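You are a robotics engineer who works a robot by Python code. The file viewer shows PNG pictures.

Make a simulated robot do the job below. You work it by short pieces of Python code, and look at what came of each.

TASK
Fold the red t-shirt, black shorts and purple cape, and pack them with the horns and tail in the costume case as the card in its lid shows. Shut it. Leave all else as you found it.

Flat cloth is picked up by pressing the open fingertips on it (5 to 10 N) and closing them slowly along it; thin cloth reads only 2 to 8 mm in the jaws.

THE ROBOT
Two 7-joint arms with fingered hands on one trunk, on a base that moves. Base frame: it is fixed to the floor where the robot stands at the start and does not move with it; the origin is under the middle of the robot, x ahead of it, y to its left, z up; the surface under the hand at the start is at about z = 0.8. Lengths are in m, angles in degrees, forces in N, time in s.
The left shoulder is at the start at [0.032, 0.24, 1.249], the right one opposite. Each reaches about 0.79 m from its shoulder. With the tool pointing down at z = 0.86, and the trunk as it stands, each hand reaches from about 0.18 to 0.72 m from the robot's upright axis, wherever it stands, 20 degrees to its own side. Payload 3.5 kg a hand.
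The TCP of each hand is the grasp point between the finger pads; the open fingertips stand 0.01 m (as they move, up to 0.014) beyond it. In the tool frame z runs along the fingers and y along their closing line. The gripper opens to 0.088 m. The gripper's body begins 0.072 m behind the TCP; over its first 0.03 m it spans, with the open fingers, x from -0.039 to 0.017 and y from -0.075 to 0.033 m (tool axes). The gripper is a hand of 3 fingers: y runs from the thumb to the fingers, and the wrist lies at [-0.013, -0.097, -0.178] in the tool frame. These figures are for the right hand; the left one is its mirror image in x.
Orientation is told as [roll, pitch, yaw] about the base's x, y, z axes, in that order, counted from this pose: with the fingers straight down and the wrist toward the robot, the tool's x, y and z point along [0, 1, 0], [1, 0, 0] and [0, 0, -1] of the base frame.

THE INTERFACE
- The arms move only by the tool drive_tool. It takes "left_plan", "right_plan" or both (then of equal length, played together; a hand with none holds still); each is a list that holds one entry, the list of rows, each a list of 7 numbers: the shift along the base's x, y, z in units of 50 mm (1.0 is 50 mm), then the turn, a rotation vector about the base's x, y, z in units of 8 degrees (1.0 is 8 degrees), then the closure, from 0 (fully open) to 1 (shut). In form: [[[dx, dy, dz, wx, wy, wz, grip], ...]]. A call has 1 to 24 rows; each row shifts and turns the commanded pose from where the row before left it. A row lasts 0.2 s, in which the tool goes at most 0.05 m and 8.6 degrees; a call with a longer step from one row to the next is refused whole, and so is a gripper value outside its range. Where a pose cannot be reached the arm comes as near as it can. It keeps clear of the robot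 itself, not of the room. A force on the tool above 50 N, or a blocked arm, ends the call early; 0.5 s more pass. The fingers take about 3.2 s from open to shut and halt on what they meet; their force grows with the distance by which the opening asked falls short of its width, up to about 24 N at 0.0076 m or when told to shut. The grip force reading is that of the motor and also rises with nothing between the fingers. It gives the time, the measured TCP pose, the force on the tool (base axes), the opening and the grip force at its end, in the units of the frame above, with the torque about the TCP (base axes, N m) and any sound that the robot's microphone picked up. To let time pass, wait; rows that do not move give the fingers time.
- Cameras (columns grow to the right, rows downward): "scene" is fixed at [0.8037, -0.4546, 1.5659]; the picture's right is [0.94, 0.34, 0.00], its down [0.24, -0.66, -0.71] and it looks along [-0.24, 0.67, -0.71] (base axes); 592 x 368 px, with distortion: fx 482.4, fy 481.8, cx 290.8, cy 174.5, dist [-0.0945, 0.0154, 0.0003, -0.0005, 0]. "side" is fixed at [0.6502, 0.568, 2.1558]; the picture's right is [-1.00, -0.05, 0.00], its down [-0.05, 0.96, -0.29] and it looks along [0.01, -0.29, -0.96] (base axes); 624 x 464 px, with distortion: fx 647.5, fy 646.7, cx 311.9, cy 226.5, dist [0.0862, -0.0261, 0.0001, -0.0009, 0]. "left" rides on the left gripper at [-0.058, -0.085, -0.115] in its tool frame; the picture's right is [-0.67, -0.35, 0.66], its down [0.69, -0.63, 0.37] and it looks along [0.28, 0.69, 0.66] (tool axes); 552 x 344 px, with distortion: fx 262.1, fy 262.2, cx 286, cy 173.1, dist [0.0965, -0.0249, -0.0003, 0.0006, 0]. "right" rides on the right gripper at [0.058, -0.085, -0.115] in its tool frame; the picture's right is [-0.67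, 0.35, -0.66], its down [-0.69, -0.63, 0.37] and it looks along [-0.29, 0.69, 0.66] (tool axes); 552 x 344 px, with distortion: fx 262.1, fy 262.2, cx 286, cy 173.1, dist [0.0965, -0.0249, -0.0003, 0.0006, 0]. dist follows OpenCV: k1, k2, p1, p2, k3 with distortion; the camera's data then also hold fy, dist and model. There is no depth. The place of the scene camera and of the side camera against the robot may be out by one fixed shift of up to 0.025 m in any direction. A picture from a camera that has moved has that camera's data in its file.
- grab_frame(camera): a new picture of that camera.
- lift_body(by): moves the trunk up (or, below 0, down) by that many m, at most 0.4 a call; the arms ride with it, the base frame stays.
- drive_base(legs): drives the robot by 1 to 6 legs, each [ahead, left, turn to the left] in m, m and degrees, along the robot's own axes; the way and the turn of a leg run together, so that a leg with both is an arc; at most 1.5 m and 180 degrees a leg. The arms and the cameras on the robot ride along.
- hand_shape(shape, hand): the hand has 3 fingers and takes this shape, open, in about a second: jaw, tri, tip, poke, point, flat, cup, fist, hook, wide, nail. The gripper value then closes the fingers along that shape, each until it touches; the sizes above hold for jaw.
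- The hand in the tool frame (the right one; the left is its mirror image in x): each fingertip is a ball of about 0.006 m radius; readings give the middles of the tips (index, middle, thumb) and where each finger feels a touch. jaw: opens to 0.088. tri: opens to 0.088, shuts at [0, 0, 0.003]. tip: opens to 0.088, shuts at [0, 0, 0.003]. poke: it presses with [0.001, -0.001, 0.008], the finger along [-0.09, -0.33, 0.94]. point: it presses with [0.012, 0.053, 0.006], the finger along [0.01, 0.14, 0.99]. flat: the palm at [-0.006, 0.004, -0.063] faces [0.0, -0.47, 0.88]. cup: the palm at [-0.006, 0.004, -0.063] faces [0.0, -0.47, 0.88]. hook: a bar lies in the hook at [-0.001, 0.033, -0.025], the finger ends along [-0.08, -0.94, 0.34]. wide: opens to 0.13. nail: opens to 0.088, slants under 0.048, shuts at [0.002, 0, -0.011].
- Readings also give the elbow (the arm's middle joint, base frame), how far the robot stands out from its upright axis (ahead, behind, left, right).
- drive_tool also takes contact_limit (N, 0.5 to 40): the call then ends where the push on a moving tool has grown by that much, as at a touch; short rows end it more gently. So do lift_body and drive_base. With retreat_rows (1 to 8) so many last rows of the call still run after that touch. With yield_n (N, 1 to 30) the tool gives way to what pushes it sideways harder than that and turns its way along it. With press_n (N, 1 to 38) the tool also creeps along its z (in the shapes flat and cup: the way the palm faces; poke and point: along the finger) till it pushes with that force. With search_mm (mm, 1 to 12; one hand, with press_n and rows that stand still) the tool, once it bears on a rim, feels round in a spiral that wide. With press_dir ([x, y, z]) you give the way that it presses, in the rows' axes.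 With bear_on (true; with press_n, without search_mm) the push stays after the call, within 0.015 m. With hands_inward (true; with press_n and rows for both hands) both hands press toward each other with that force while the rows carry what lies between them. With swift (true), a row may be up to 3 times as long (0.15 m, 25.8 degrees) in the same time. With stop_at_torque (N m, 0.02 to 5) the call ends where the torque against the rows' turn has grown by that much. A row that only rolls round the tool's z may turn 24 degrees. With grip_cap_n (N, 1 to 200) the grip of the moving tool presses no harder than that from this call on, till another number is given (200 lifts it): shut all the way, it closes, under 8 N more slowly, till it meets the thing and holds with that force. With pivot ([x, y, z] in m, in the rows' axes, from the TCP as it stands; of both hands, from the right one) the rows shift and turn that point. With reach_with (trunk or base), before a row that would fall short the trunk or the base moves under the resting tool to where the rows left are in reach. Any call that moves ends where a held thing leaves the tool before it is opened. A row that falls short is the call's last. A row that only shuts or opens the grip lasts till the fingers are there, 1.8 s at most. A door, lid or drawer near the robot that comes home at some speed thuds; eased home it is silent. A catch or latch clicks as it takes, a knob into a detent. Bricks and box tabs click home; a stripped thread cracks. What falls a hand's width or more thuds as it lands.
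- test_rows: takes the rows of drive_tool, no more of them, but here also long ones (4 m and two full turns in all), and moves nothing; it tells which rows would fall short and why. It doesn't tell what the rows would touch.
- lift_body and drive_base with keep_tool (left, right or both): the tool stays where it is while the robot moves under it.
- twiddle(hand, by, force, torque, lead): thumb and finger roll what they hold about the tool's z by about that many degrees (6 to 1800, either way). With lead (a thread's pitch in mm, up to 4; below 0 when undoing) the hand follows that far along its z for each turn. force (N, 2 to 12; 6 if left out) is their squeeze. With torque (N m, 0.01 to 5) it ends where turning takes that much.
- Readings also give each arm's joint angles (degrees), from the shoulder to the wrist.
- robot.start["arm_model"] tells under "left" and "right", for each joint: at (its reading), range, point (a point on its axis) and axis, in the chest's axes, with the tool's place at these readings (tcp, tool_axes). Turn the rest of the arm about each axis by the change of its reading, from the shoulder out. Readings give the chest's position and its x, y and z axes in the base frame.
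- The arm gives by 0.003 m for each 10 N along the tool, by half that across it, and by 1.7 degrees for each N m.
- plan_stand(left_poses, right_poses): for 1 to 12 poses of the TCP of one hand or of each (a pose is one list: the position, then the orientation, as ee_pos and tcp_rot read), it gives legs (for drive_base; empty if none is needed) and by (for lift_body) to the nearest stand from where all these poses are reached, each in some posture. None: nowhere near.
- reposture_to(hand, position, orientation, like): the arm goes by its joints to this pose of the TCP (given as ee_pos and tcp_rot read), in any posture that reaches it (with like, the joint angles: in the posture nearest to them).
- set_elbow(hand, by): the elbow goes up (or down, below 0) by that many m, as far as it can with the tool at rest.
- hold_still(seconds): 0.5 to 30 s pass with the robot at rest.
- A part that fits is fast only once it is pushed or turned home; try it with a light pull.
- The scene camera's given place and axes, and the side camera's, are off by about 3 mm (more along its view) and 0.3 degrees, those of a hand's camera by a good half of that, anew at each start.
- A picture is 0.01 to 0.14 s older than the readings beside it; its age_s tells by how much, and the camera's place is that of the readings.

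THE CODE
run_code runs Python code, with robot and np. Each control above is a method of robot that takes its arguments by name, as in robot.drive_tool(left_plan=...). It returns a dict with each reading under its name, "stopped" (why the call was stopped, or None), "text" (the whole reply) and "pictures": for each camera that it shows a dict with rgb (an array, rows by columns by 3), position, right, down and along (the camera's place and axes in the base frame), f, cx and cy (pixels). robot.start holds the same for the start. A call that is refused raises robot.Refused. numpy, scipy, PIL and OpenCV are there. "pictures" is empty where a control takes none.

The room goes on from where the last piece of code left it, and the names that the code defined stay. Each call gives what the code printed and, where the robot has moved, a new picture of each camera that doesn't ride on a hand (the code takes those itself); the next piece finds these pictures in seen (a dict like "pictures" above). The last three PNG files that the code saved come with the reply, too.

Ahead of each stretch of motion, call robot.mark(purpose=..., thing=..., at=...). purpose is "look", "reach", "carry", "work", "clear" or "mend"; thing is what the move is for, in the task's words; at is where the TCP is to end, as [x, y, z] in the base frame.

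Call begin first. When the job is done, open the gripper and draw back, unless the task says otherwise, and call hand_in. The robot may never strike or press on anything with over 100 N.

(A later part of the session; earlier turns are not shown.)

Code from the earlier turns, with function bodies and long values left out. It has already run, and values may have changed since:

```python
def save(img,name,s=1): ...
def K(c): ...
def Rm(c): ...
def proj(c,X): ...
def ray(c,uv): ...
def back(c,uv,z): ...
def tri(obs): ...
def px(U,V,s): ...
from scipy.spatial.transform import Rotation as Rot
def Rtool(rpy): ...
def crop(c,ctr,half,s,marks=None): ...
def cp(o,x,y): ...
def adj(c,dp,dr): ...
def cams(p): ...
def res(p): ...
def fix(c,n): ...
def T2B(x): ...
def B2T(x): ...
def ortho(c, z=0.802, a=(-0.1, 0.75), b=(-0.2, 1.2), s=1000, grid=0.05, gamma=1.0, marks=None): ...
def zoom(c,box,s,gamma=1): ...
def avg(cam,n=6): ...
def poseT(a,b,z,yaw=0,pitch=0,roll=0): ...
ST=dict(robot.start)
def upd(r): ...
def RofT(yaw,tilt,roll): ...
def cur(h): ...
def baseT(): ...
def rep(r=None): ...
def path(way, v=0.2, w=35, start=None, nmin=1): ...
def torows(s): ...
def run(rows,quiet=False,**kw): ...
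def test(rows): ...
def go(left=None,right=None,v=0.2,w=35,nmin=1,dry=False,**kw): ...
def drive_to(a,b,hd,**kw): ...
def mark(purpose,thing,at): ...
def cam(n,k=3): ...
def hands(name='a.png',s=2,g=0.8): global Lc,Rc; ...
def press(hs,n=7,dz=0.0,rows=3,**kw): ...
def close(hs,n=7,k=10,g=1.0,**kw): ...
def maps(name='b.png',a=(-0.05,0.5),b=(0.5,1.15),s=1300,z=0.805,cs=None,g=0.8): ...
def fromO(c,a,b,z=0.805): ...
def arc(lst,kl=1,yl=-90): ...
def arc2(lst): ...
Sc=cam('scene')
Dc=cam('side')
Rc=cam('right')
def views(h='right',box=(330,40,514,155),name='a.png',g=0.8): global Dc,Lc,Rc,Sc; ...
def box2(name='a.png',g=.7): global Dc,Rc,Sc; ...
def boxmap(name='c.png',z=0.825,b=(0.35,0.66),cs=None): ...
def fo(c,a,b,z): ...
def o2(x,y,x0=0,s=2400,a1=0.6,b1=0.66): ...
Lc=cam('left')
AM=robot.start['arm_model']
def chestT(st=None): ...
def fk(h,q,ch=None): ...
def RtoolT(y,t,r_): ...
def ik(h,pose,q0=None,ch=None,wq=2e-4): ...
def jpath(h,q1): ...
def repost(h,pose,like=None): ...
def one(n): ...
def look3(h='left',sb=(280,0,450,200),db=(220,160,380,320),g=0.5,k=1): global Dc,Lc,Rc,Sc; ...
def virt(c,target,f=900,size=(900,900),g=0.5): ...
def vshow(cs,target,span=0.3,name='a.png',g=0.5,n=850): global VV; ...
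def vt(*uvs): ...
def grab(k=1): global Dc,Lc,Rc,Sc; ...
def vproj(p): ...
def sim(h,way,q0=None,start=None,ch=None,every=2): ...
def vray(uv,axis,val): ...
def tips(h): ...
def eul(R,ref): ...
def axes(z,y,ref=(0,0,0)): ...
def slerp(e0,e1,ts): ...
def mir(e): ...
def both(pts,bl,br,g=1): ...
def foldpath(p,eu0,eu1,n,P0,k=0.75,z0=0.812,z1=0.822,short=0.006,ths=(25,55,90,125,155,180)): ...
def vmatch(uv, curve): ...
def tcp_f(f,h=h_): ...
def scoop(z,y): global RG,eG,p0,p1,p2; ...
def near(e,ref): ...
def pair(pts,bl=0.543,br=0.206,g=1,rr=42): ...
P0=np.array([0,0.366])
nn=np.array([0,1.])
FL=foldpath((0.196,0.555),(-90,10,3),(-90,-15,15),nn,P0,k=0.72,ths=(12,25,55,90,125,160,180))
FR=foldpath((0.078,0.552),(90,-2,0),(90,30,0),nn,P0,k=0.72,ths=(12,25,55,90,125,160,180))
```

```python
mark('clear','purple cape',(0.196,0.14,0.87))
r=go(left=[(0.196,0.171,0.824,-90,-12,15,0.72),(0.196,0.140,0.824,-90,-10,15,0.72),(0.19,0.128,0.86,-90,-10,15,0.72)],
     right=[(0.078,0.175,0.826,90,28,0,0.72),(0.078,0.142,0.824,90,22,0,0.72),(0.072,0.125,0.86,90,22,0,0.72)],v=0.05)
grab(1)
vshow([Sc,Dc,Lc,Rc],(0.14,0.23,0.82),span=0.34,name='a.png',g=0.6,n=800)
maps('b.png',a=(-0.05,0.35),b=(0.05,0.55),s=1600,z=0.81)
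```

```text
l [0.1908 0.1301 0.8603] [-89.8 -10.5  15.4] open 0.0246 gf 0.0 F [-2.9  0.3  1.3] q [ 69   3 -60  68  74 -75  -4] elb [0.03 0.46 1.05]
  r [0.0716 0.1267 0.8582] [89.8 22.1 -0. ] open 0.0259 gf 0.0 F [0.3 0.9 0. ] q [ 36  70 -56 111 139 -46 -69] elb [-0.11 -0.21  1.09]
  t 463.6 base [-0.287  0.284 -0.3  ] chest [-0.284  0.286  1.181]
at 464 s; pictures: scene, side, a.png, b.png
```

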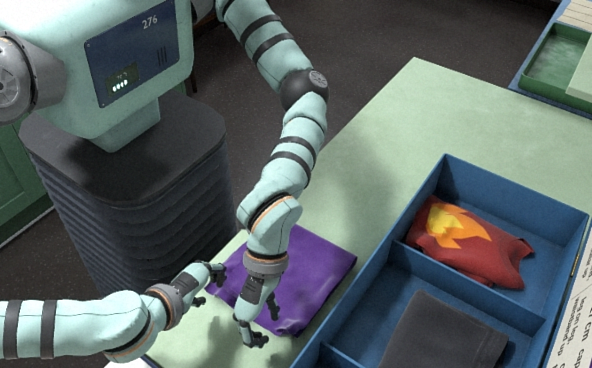

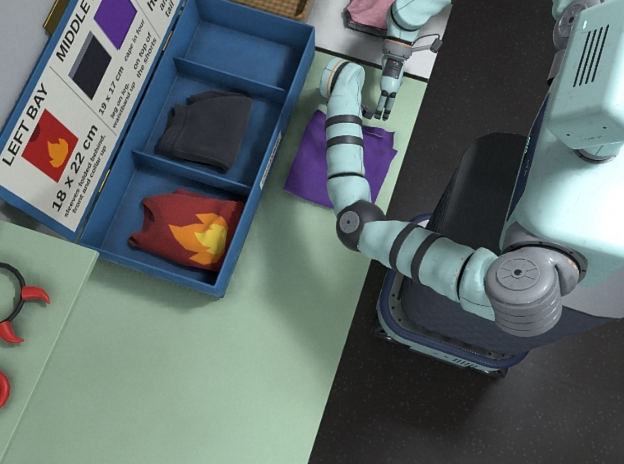

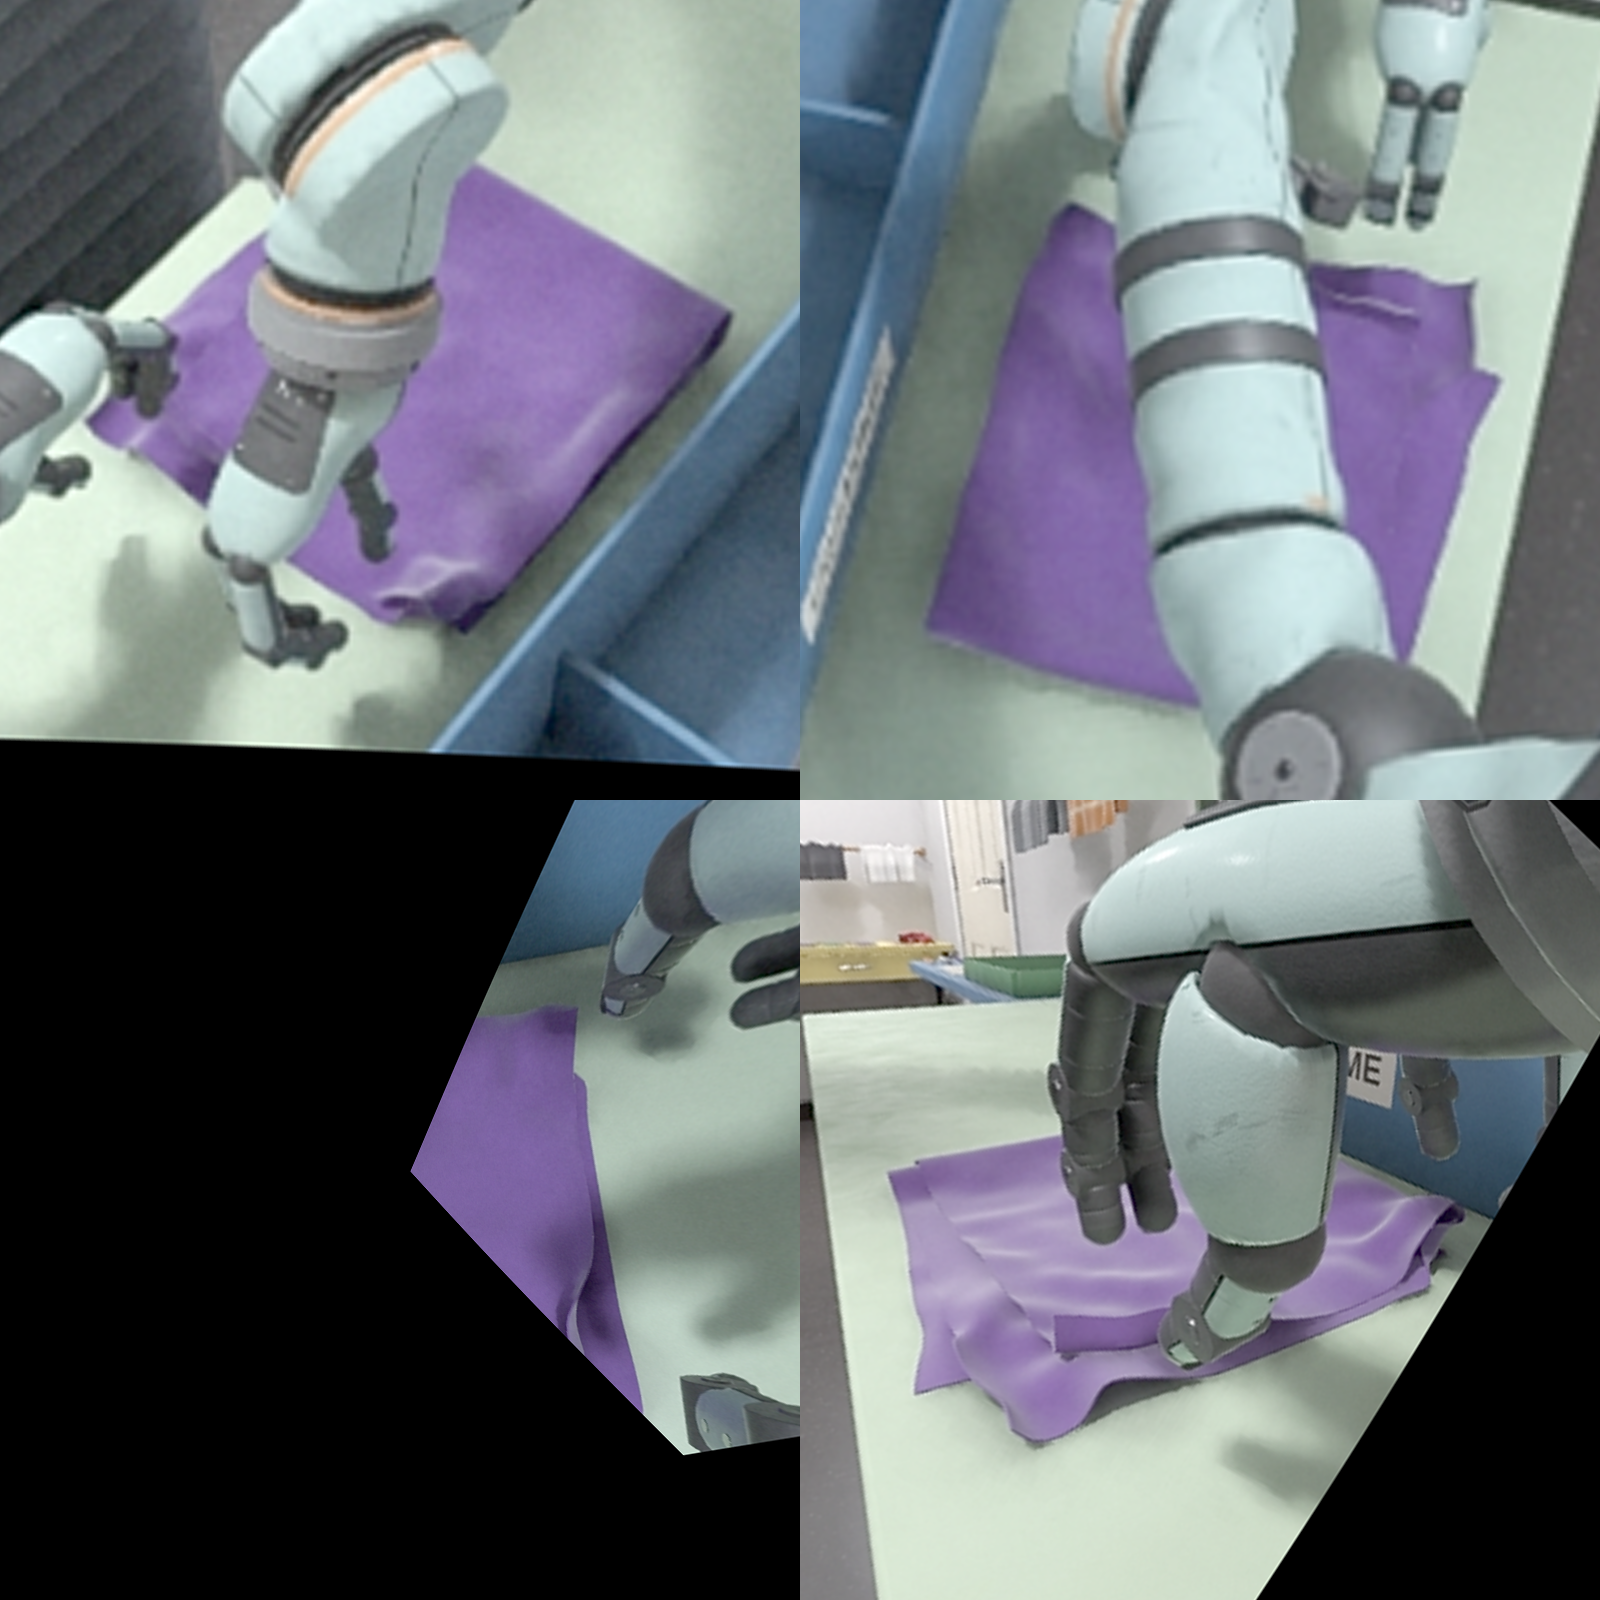

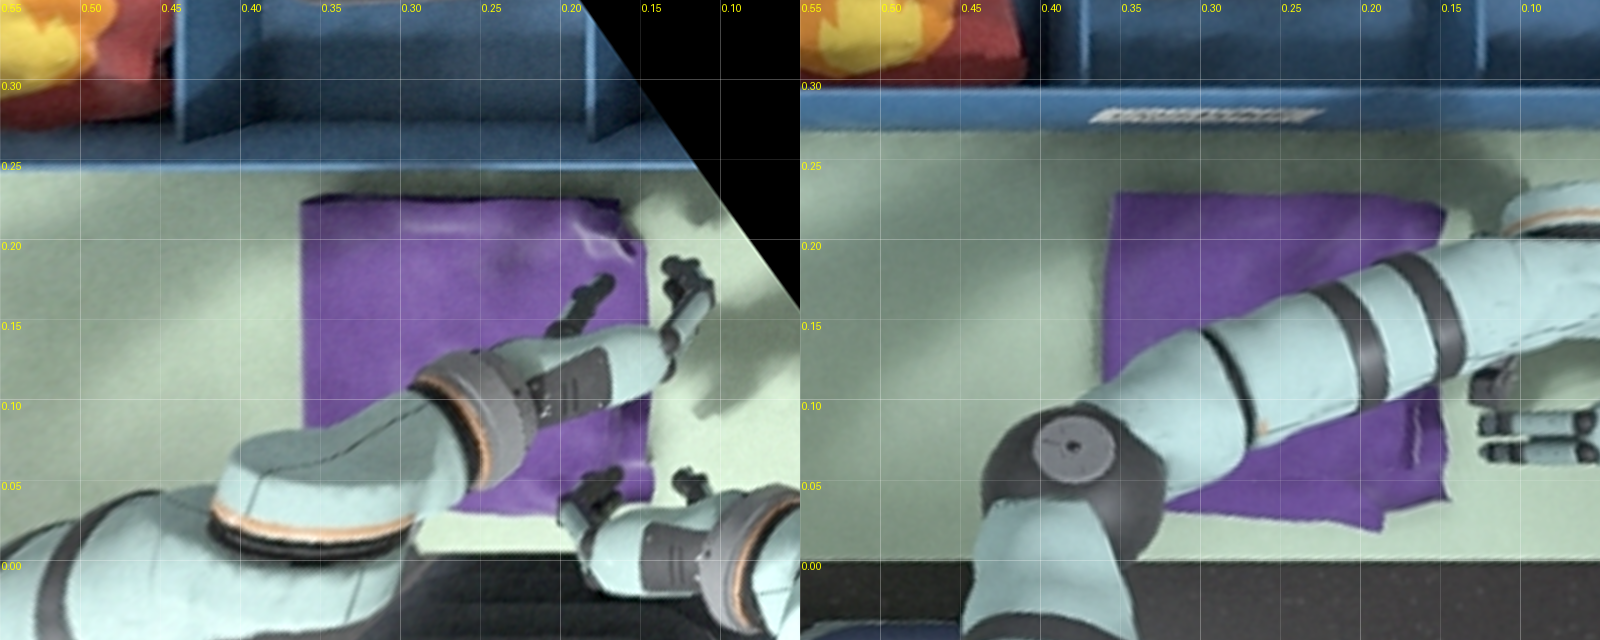

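```python
def chest(a,b,hd,z):
    pit=2.8+(1.248-z)*50; off=-0.014+(1.248-z)*0.25
    Rz=Rot.from_euler('z',hd,degrees=True).as_matrix()
    return np.array([a,b,z])+Rz@np.array([off,0,0]), Rz@Rot.from_euler('y',pit,degrees=True).as_matrix()
print(chestT(),chest(-0.287,0.284,-0.3,1.1815))
for cz in (1.18,1.12,1.07,1.02):
    ch=chest(-0.27,0.288,0,cz)
    for z,t in ((1.02,10),(1.02,25),(1.02,40),(0.97,25),(0.85,5)):
        best=None
        for a in np.arange(0.33,0.62,0.005):
            q,e,ea,elb=ik('left',np.array([a,0.355,z,0,t,-12]),None,ch)
            if e<0.001 and ea<0.5 and q[3]>22: best=(round(a,3),q,elb)
        print(cz,z,t,best)
```

```text
(array([-0.2841,  0.2855,  1.1815]), array([[ 0.9943,  0.004 ,  0.1067],
       [-0.0039,  1.    , -0.002 ],
       [-0.1067,  0.0015,  0.9943]])) (array([-0.2844,  0.284 ,  1.1815]), array([[ 0.9943,  0.0052,  0.1067],
       [-0.0052,  1.    , -0.0006],
       [-0.1067,  0.    ,  0.9943]]))
1.18 1.02 10 (np.float64(0.49), array([ 85.,  12., -23.,  26.,  48., -59.,  41.]), array([0.09, 0.49, 1.15]))
1.18 1.02 25 (np.float64(0.52), array([ 81.,  13., -31.,  29.,  37., -39.,  44.]), array([0.09, 0.5 , 1.13]))
1.18 1.02 40 (np.float64(0.54), array([ 79.,  12., -36.,  26.,   6., -19.,  63.]), array([0.08, 0.49, 1.11]))
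1.18 0.97 25 (np.float64(0.515), array([ 78.,  12., -34.,  26.,  34., -32.,  45.]), array([0.08, 0.49, 1.11]))
1.18 0.85 5 (np.float64(0.445), array([ 70.,   9., -29.,  29.,  43., -48.,  42.]), array([0.07, 0.49, 1.06]))
1.12 1.02 10 (np.float64(0.505), array([ 94.,  15., -21.,  27.,  51., -67.,  43.]), array([0.11, 0.48, 1.12]))
1.12 1.02 25 (np.float64(0.54), array([ 90.,  15., -28.,  28.,  41., -46.,  41.]), array([0.11, 0.49, 1.1 ]))
1.12 1.02 40 (np.float64(0.565), array([ 88.,  15., -37.,  25.,  22., -23.,  52.]), array([0.11, 0.49, 1.09]))
1.12 0.97 25 (np.float64(0.54), array([ 87.,  14., -30.,  26.,  39., -39.,  41.]), array([0.1 , 0.49, 1.08]))
1.12 0.85 5 (np.float64(0.48), array([ 79.,  11., -26.,  26.,  46., -54.,  41.]), array([0.09, 0.49, 1.04]))
1.07 1.02 10 (np.float64(0.515), array([102.,  16., -19.,  23.,  52., -71.,  42.]), array([0.12, 0.48, 1.1 ]))
1.07 1.02 25 (np.float64(0.55), array([ 97.,  17., -25.,  29.,  43., -52.,  41.]), array([0.12, 0.49, 1.07]))
1.07 1.02 40 (np.float64(0.58), array([ 95.,  17., -34.,  25.,  30., -28.,  46.]), array([0.12, 0.49, 1.06]))
1.07 0.97 25 (np.float64(0.555), array([ 94.,  15., -27.,  26.,  41., -44.,  40.]), array([0.12, 0.49, 1.05]))
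1.07 0.85 5 (np.float64(0.5), array([ 85.,  13., -23.,  28.,  48., -61.,  42.]), array([0.11, 0.49, 1.01]))
1.02 1.02 10 (np.float64(0.515), array([108.,  18., -17.,  27.,  54., -79.,  46.]), array([0.13, 0.48, 1.07]))
1.02 1.02 25 (np.float64(0.56), array([106.,  18., -23.,  24.,  46., -55.,  39.]), array([0.13, 0.48, 1.06]))
1.02 1.02 40 (np.float64(0.59), array([102.,  18., -31.,  25.,  35., -33.,  42.]), array([0.14, 0.49, 1.04]))
1.02 0.97 25 (np.float64(0.565), array([100.,  17., -25.,  27.,  44., -51.,  40.]), array([0.14, 0.49, 1.03]))
1.02 0.85 5 (np.float64(0.52), array([ 94.,  14., -21.,  24.,  50., -65.,  41.]), array([0.13, 0.48, 0.99]))
at 464 s; pictures: none, as the robot has not moved
```

```python
WL=[(0.19,0.22,0.90,-65,0,8,0.6),(0.19,0.33,0.91,-25,20,-5,0.45),(0.185,0.345,0.87,0,40,-12,0.32)]
WR=[(0.08,0.10,0.90,65,22,3,0.6),(0.14,0.14,0.91,25,30,8,0.45),(0.185,0.215,0.87,0,40,12,0.32)]
sim('left',WL);print();sim('right',WR)
go(left=WL,right=WR,dry=True)
ch=chest(-0.42,0.27,0,1.18)
print(ik('left',np.array([-0.02,0.335,0.79,0,40,-12]),None,ch),ik('right',np.array([-0.02,0.205,0.79,0,40,12]),None,ch))
```

```text
[  0.19   0.14   0.87 -86.86  -9.34  14.55] [ 68.   6. -59.  71.  74. -76.  -0.] 0.0 0.0 [0.04 0.47 1.05]
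[  0.19   0.19   0.89 -75.    -4.42  11.05] [ 64.  15. -56.  85.  72. -79.  16.] 0.0 0.0 [0.04 0.52 1.04]
[  0.19   0.23   0.9  -62.95   0.93   7.36] [ 58.  22. -52.  96.  67. -80.  29.] 0.0 0.0 [0.02 0.57 1.02]
[  0.19   0.27   0.91 -50.54   6.55   3.3 ] [ 50.  28. -47. 106.  60. -79.  40.] 0.0 0.0 [-0.01  0.61  1.  ]
[  0.19   0.31   0.91 -38.03  12.62  -0.87] [ 41.  31. -41. 114.  51. -78.  49.] 0.0 0.0 [-0.04  0.64  0.98]
[  0.19   0.33   0.91 -25.82  19.49  -4.75] [ 31.  30. -37. 119.  37. -75.  57.] 0.0 0.0 [-0.08  0.64  0.95]
[  0.19   0.34   0.9  -14.12  27.75  -8.16] [ 22.  25. -36. 121.  15. -69.  63.] 0.0 0.0 [-0.13  0.63  0.92]
[  0.19   0.34   0.88  -2.79  37.43 -11.27] [ 12.  19. -38. 117. -15. -57.  73.] 0.0001 0.0 [-0.19  0.6   0.89]
[  0.18   0.34   0.87  -0.    40.   -12.  ] [ 10.  17. -38. 115. -24. -54.  77.] 0.0 0.0 [-0.2   0.59  0.89]

[ 0.07  0.12  0.87 86.28 22.06  0.42] [ 36.  72. -56. 113. 139. -42. -67.] 0.0 0.0 [-0.12 -0.22  1.1 ]
[ 0.08  0.1   0.89 72.23 22.    2.12] [ 34.  81. -56. 121. 135. -27. -61.] 0.0 0.0 [-0.14 -0.24  1.13]
[ 0.09  0.1   0.9  58.25 22.35  3.82] [ 46.  87. -73. 127. 124.  -6. -51.] 0.0003 0.2 [-0.13 -0.24  1.17]
[ 0.11  0.11  0.91 44.3  24.79  5.49] [ 65.  85. -96. 131. 137.  19. -67.] 0.0001 0.1 [-0.1  -0.23  1.19]
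[ 0.13  0.13  0.91 30.46 28.48  7.25] [ 65.  78. -97. 133. 139.  42. -76.] 0.0 0.0 [-0.08 -0.21  1.17]
[ 0.15  0.16  0.9  16.8  32.67  9.22] [ 62.  67. -94. 131. 136.  67. -83.] 0.0 0.0 [-0.04 -0.18  1.13]
[ 0.18  0.2   0.88  3.34 38.41 11.42] [ 57.  48. -91. 121. 124.  90. -92.] 0.0001 0.0 [-0.01 -0.12  1.06]
[ 0.18  0.21  0.87  0.   40.   12.  ] [ 56.  43. -90. 117. 120.  95. -94.] 0.0 0.0 [-0.01 -0.1   1.04]
TEST n=16 k=1 ['every row is in reach']
(array([ 18.,  34., -68., 111., -37., -73., 121.]), np.float64(0.0), np.float64(0.0), array([-0.3 ,  0.65,  0.92])) (array([ 12.,  30., -61., 110., -41., -65., 114.]), np.float64(0.0), np.float64(0.0), array([-0.33, -0.1 ,  0.91]))
at 464 s; pictures: scene, side
```

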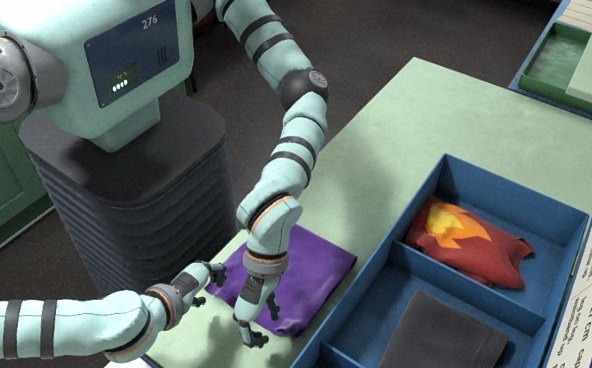

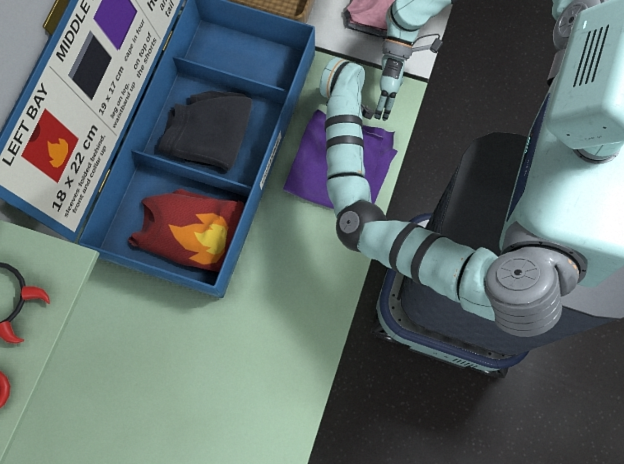

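```python
print(np.array(AM['right']['range']).T)
WR=[(0.12,0.12,0.885,72,3,-5,0.6),(0.17,0.15,0.895,30,0,0,0.45),(0.185,0.20,0.89,5,18,10,0.35),(0.185,0.215,0.87,0,40,12,0.32)]
WL=[(0.19,0.25,0.90,-62,0,8,0.6),(0.19,0.35,0.91,-25,15,-5,0.45),(0.185,0.355,0.89,-5,30,-11,0.35),(0.185,0.345,0.87,0,40,-12,0.32)]
sim('right',WR)
go(left=WL,right=WR,dry=True)
```

```text
[[ -66.  -23. -147.    2. -164. -164. -172.]
 [ 170.  147.  147.  144.  164.  164.  172.]]
[ 0.08  0.12  0.86 87.96 18.85 -1.  ] [ 40.  71. -59. 113. 133. -42. -63.] 0.0 0.0 [-0.11 -0.22  1.1 ]
[ 0.1   0.12  0.88 79.45  7.29 -4.15] [ 51.  74. -66. 119. 103. -37. -27.] 0.0001 0.1 [-0.08 -0.21  1.13]
[ 0.13  0.12  0.89 69.13  2.54 -4.95] [ 54.  72. -66. 121.  86. -43.   1.] 0.0001 0.0 [-0.07 -0.21  1.13]
[ 0.14  0.13  0.89 55.81  1.09 -3.93] [ 54.  69. -64. 121.  74. -51.  26.] 0.0001 0.0 [-0.06 -0.2   1.12]
[ 0.16  0.14  0.89 41.2   0.23 -1.98] [ 55.  64. -62. 121.  67. -62.  50.] 0.0 0.0 [-0.05 -0.18  1.11]
[ 0.17  0.15  0.89 27.99  0.15  0.47] [ 55.  58. -61. 120.  63. -72.  69.] 0.0 0.0 [-0.03 -0.16  1.09]
[ 0.18  0.18  0.89 15.05  6.39  5.31] [ 50.  53. -58. 121.  50. -78.  88.] 0.0 0.0 [-0.03 -0.15  1.06]
[ 0.18  0.2   0.89  5.56 16.89  9.76] [ 43.  45. -57. 122.  30. -83. 101.] 0.0 0.0 [-0.05 -0.13  1.01]
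[ 0.18  0.21  0.88  1.32 28.82 11.47] [ 37.  41. -61. 121.   7. -81. 109.] 0.0 0.0 [-0.07 -0.11  0.98]
[ 0.18  0.22  0.87  0.   40.   12.  ] [ 34.  39. -66. 116. -15. -79. 117.] 0.0 0.0 [-0.09 -0.11  0.97]
TEST n=20 k=1 ['every row is in reach']
at 464 s; pictures: scene, side
```

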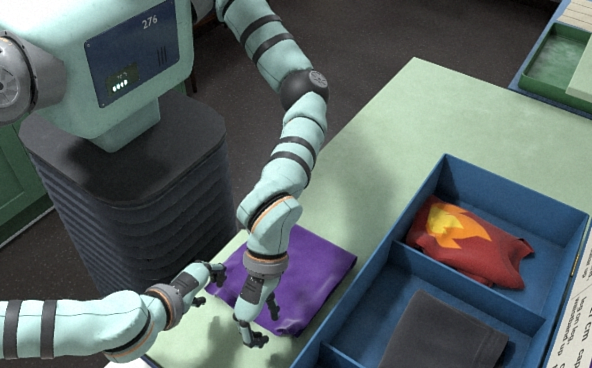

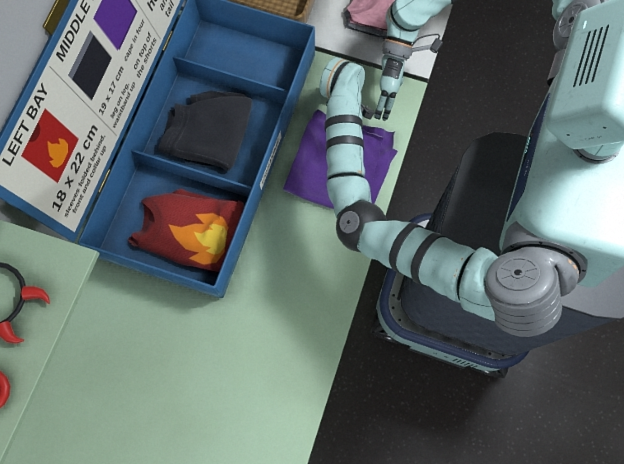

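```python
mark('reach','purple cape',(0.05,0.335,0.80))
r=go(left=WL,right=WR)
r=drive_to(-0.42,0.275,0)
grab(2)
vshow([Sc,Dc,Lc,Rc],(0.10,0.26,0.81),span=0.34,name='a.png',g=0.6,n=800)
maps('b.png',a=(-0.05,0.3),b=(0.08,0.45),s=2000,z=0.807,cs=(Sc,Dc,Lc,Rc),g=0.6)
```

```text
l [0.1846 0.3457 0.8703] [  0.   40.3 -12. ] open 0.061 gf 0.0 F [-0.2 -0.2  0.2] q [ 12  20 -42 115 -24 -57  83] elb [-0.19  0.61  0.89]
  r [0.1839 0.2151 0.8698] [ 0.1 39.8 12.3] open 0.0589 gf 0.1 F [-0.7  1.4  1.2] q [ 38  41 -70 117 -13 -82 122] elb [-0.07 -0.11  0.98]
  t 468.6 base [-0.287  0.284 -0.3  ] chest [-0.285  0.287  1.181]
  l [0.0488 0.339  0.871 ] [  0.2  40.4 -11.9] open 0.061 gf 0.0 F [-1.1 -0.4  1. ] q [ 12  20 -42 115 -24 -57  83] elb [-0.32  0.6   0.89]
  r [0.0492 0.2084 0.8706] [ 0.5 40.  12.1] open 0.0589 gf 0.0 F [0.4 0.6 1.3] q [ 38  41 -70 117 -13 -82 122] elb [-0.21 -0.12  0.98]
  t 470.3 base [-0.423  0.282  0.2  ] chest [-0.421  0.278  1.181]
at 470 s; pictures: scene, side, a.png, b.png
```

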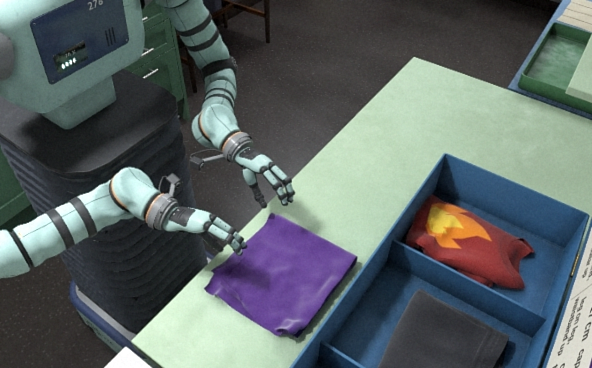

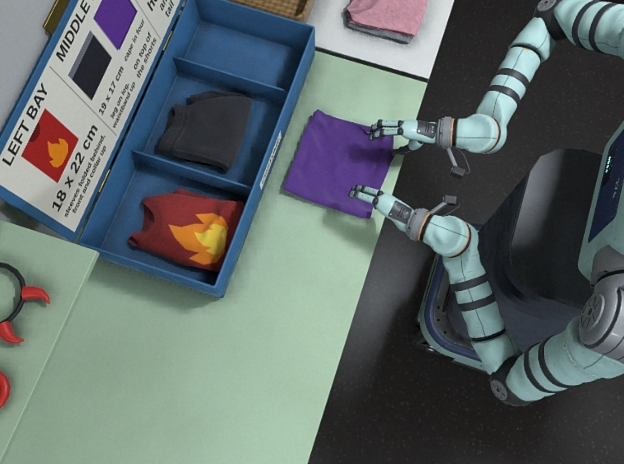

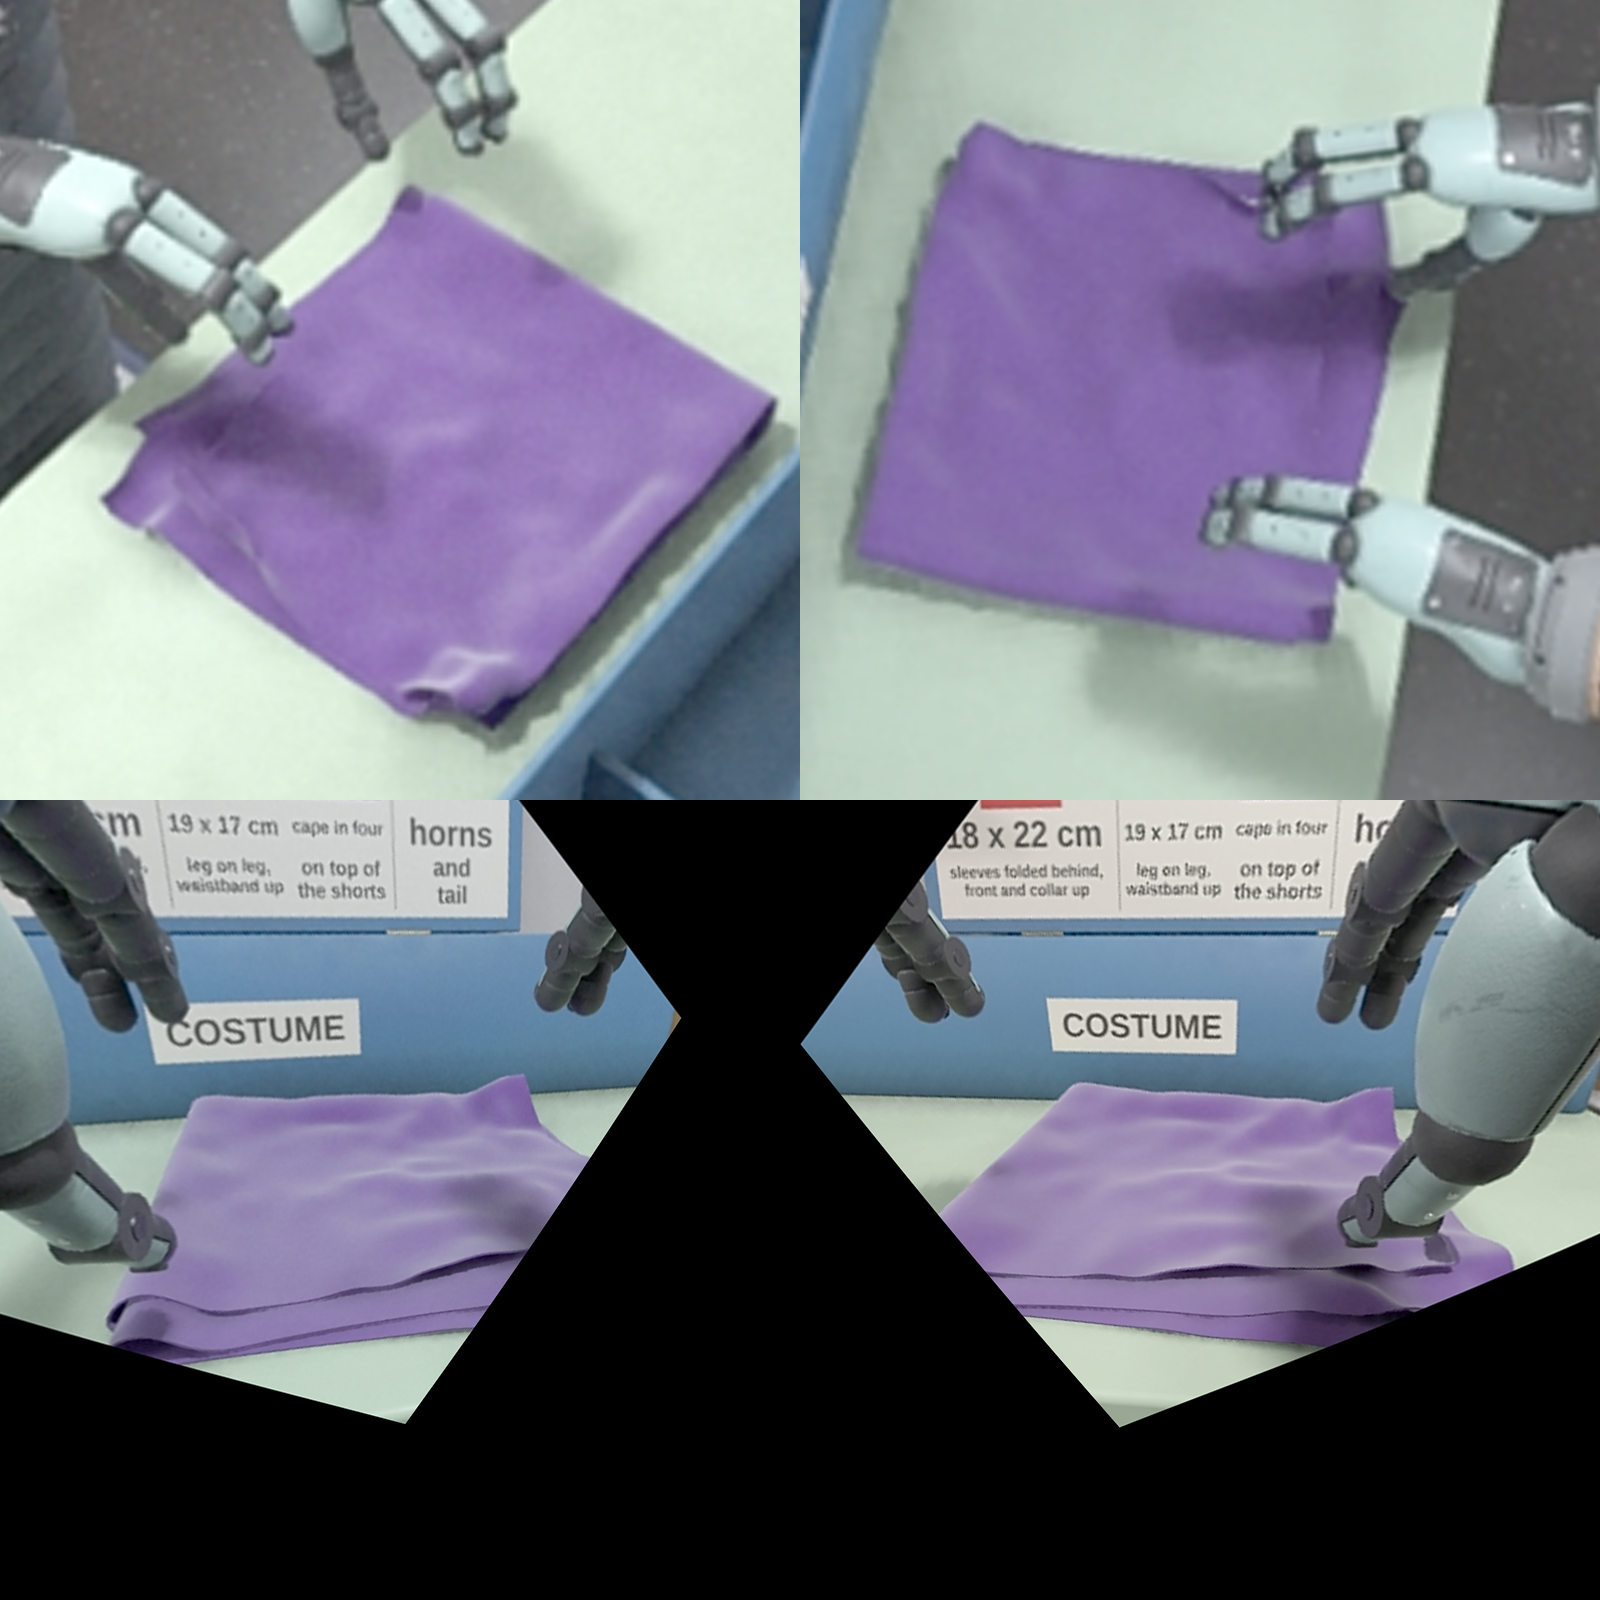

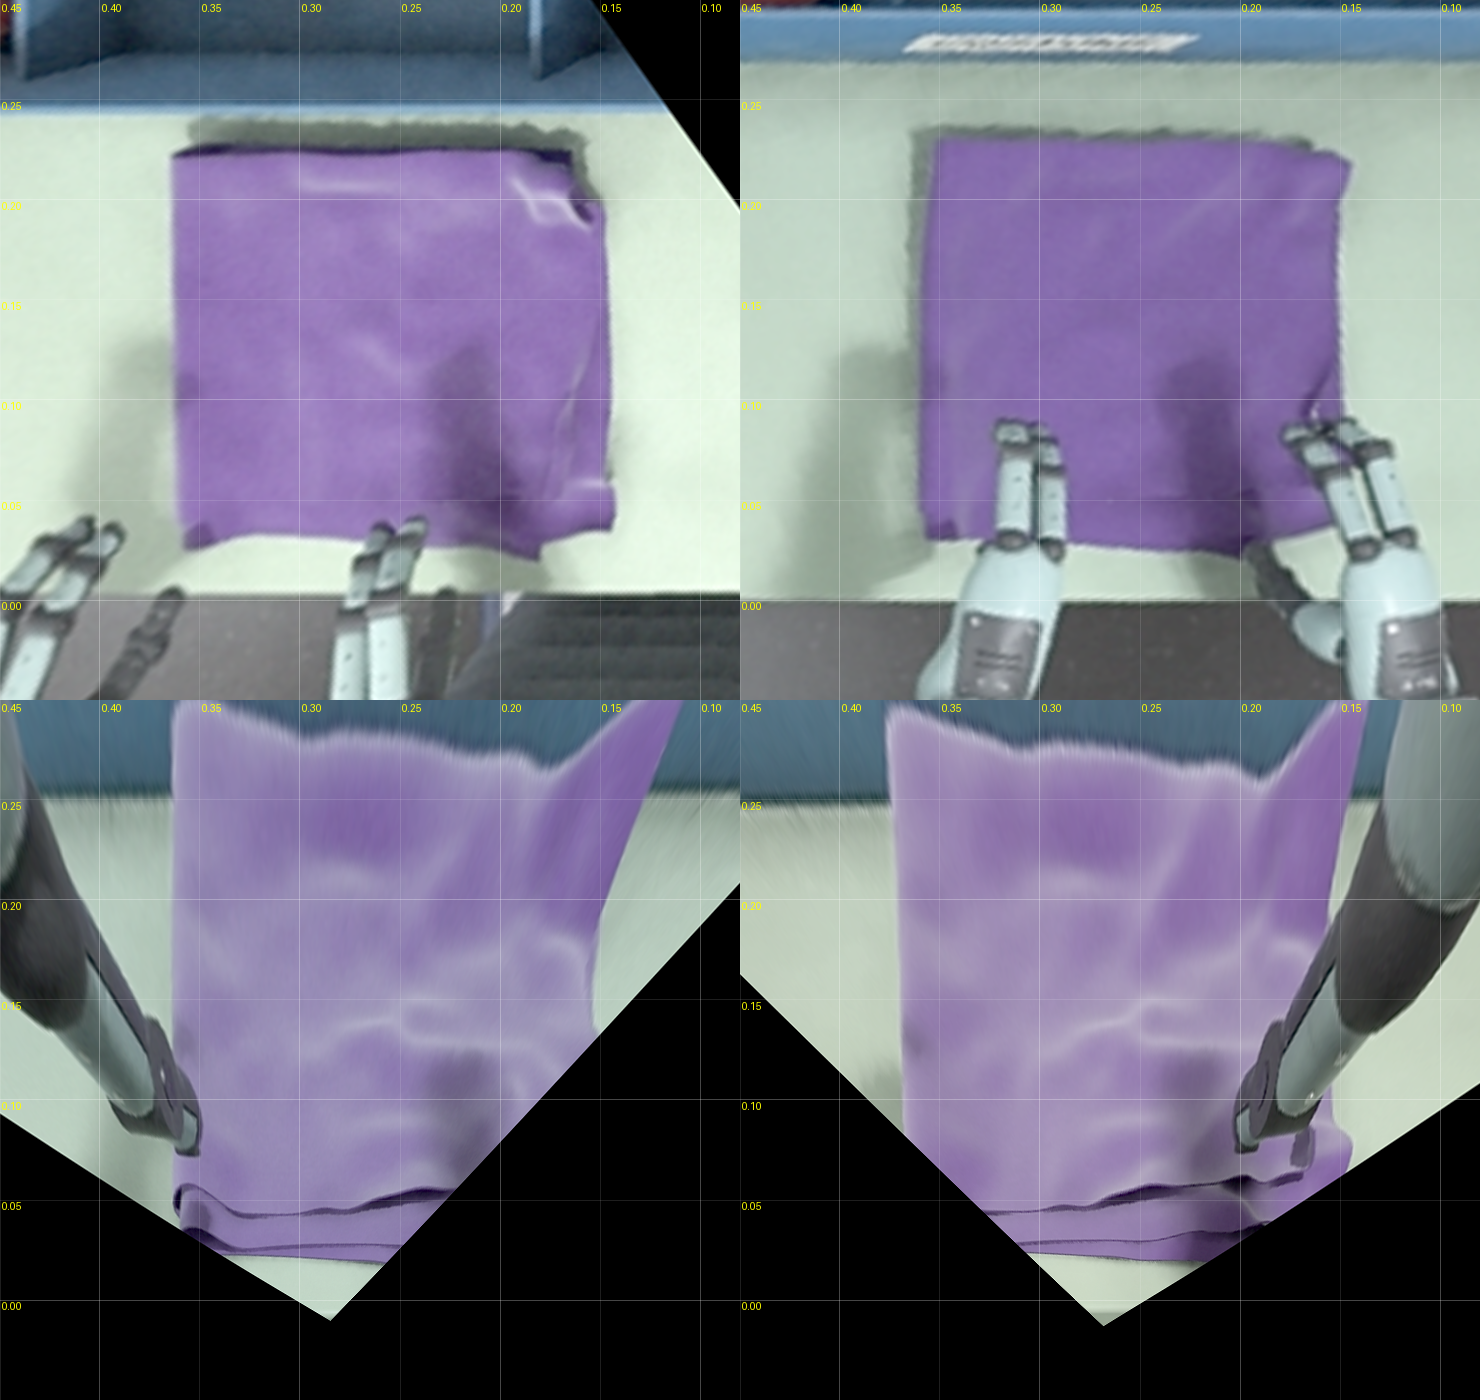

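```python
def FT(F,T,b,r):
    F=np.array(F);T=np.array(T);d=F-T;s=np.linalg.norm(d);t=np.degrees(np.arctan2(d[1],d[0]));m=(F+T)/2
    zt=np.array([np.sin(np.radians(t)),-np.cos(np.radians(t))])
    p=m-zt*0.003;g=float(np.clip(1-(s-0.012)/0.088,0,1))
    return (p[0],b,p[1],0,t,r,g)
def ftips(h):
    P=cur(h);R=RtoolT(*P[3:6]);return np.round(np.array([P[:3]+R@np.array(x) for x in ST[h+'_fingertips']]),4)
print(ftips('left'),ftips('right'))
BL,BR=0.336,0.207
s0=((0.078,0.840),(-0.012,0.822));s1=((0.078,0.8175),(-0.012,0.802))
mark('reach','purple cape',FT(*s1,BL,-12)[:3])
r=go(left=[FT(*s0,BL,-12),FT(*s1,BL,-12)],right=[FT(*s0,BR,12),FT(*s1,BR,12)],v=0.07,w=25)
r=press(['left','right'],6,0.003,rows=4,press_dir=[0,0,-1])
print(ftips('left'),ftips('right'))
```

```text
[[0.0772 0.3334 0.8926]
 [0.0797 0.3479 0.8908]
 [0.0229 0.3377 0.8455]] [[0.0767 0.2145 0.8917]
 [0.0791 0.2008 0.8889]
 [0.0236 0.2085 0.8458]]
  l [0.0336 0.3352 0.8119] [  0.1   9.5 -12. ] open 0.0797 gf 0.1 F [-1.8  0.2  0.5] q [ 17  15 -34 111  18 -82  72] elb [-0.3   0.57  0.89]
  r [0.0339 0.2067 0.8123] [ 0.1  9.5 12. ] open 0.0797 gf 0.1 F [-0.   0.8 -0.3] q [ 41  40 -65 114  27 -81 110] elb [-0.19 -0.11  0.99]
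  t 473.1 base [-0.423  0.282  0.2  ] chest [-0.419  0.279  1.182]
  l [0.0332 0.3357 0.805 ] [  0.1   9.7 -12. ] open 0.0799 gf 0.0 F [-1.8  0.4  2. ] q [ 16  15 -35 110  17 -80  71] elb [-0.3   0.57  0.89]
  r [0.0333 0.2066 0.8035] [ 0.  10.1 12. ] open 0.0802 gf 0.0 F [-0.9  0.2  6.4] q [ 40  40 -65 112  24 -80 110] elb [-0.19 -0.11  0.99]
  t 474.4 base [-0.423  0.282  0.2  ] chest [-0.421  0.279  1.182]
[[ 0.0793  0.3291  0.8108]
 [ 0.0786  0.344   0.8081]
 [-0.012   0.3358  0.795 ]] [[ 0.0791  0.2114  0.8099]
 [ 0.0805  0.1985  0.8073]
 [-0.0133  0.2066  0.7928]]
at 474 s; pictures: scene, side
```

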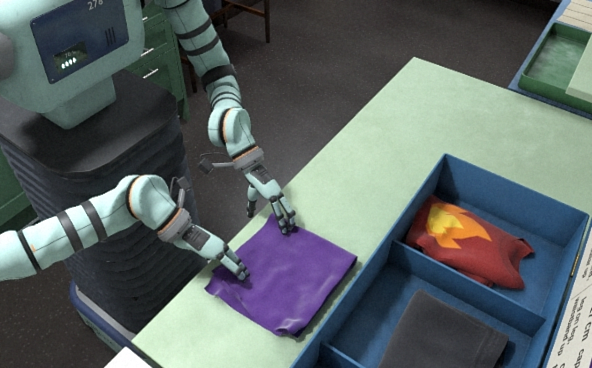

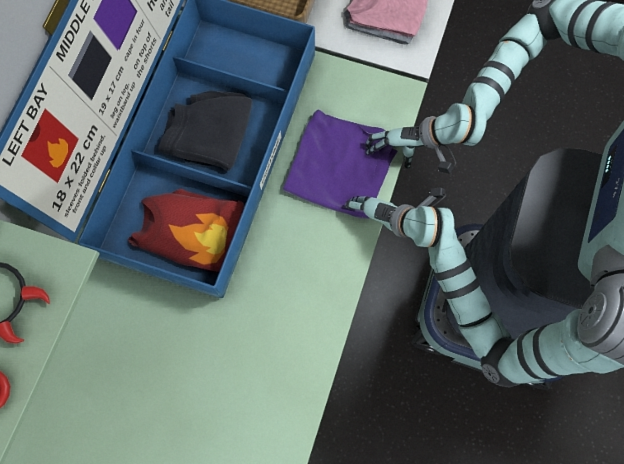

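```python
r=press(['left'],6,0.001,rows=2,press_dir=[0,0,-1],quiet=True)
zl=ftips('left')[:2,2].mean();zr=ftips('right')[:2,2].mean();print(zl,zr,ST['left_wrist_force'])
def both(S,dzl=0,dzr=0):
    L=[FT((f,zl+dzl),(t,zl+dzl+dz),BL,-12) for f,t,dz in S];R=[FT((f,zr+dzr),(t,zr+dzr+dz),BR,12) for f,t,dz in S];return L,R
L,R=both([(0.07,-0.012,-0.021),(0.06,-0.011,-0.027),(0.05,-0.011,-0.031),(0.038,-0.011,-0.032)],-0.0005,-0.0005)
mark('work','purple cape',L[-1][:3])
r=go(left=L,right=R,nmin=12,press_n=6,press_dir=[0,0,-1])
print(ftips('left'),ftips('right'))
grab(1)
vshow([Sc,Dc,Lc,Rc],(0.03,0.26,0.80),span=0.30,name='a.png',g=0.6,n=800)
```

```text
0.80925 0.8089 [-2.0, 1.3, 7.0]
  l [0.0123 0.336  0.7951] [ -0.2  32.6 -11.9] open 0.0456 gf 0.0 F [1.4 0.2 4. ] q [  5  18 -43 110 -28 -52  82] elb [-0.36  0.59  0.88]
  r [0.0116 0.2077 0.7931] [-0.1 32.7 12. ] open 0.0483 gf 1.5 F [-0.2  0.8  4.1] q [ 29  37 -71 111 -18 -77 122] elb [-0.25 -0.11  0.95]
  t 478.2 base [-0.423  0.282  0.2  ] chest [-0.42   0.279  1.182]
[[ 0.0375  0.3305  0.8078]
 [ 0.0404  0.3442  0.8069]
 [-0.0101  0.3361  0.7788]] [[ 0.0377  0.2133  0.8072]
 [ 0.0429  0.1994  0.8078]
 [-0.0121  0.2081  0.7753]]
at 478 s; pictures: scene, side, a.png
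```

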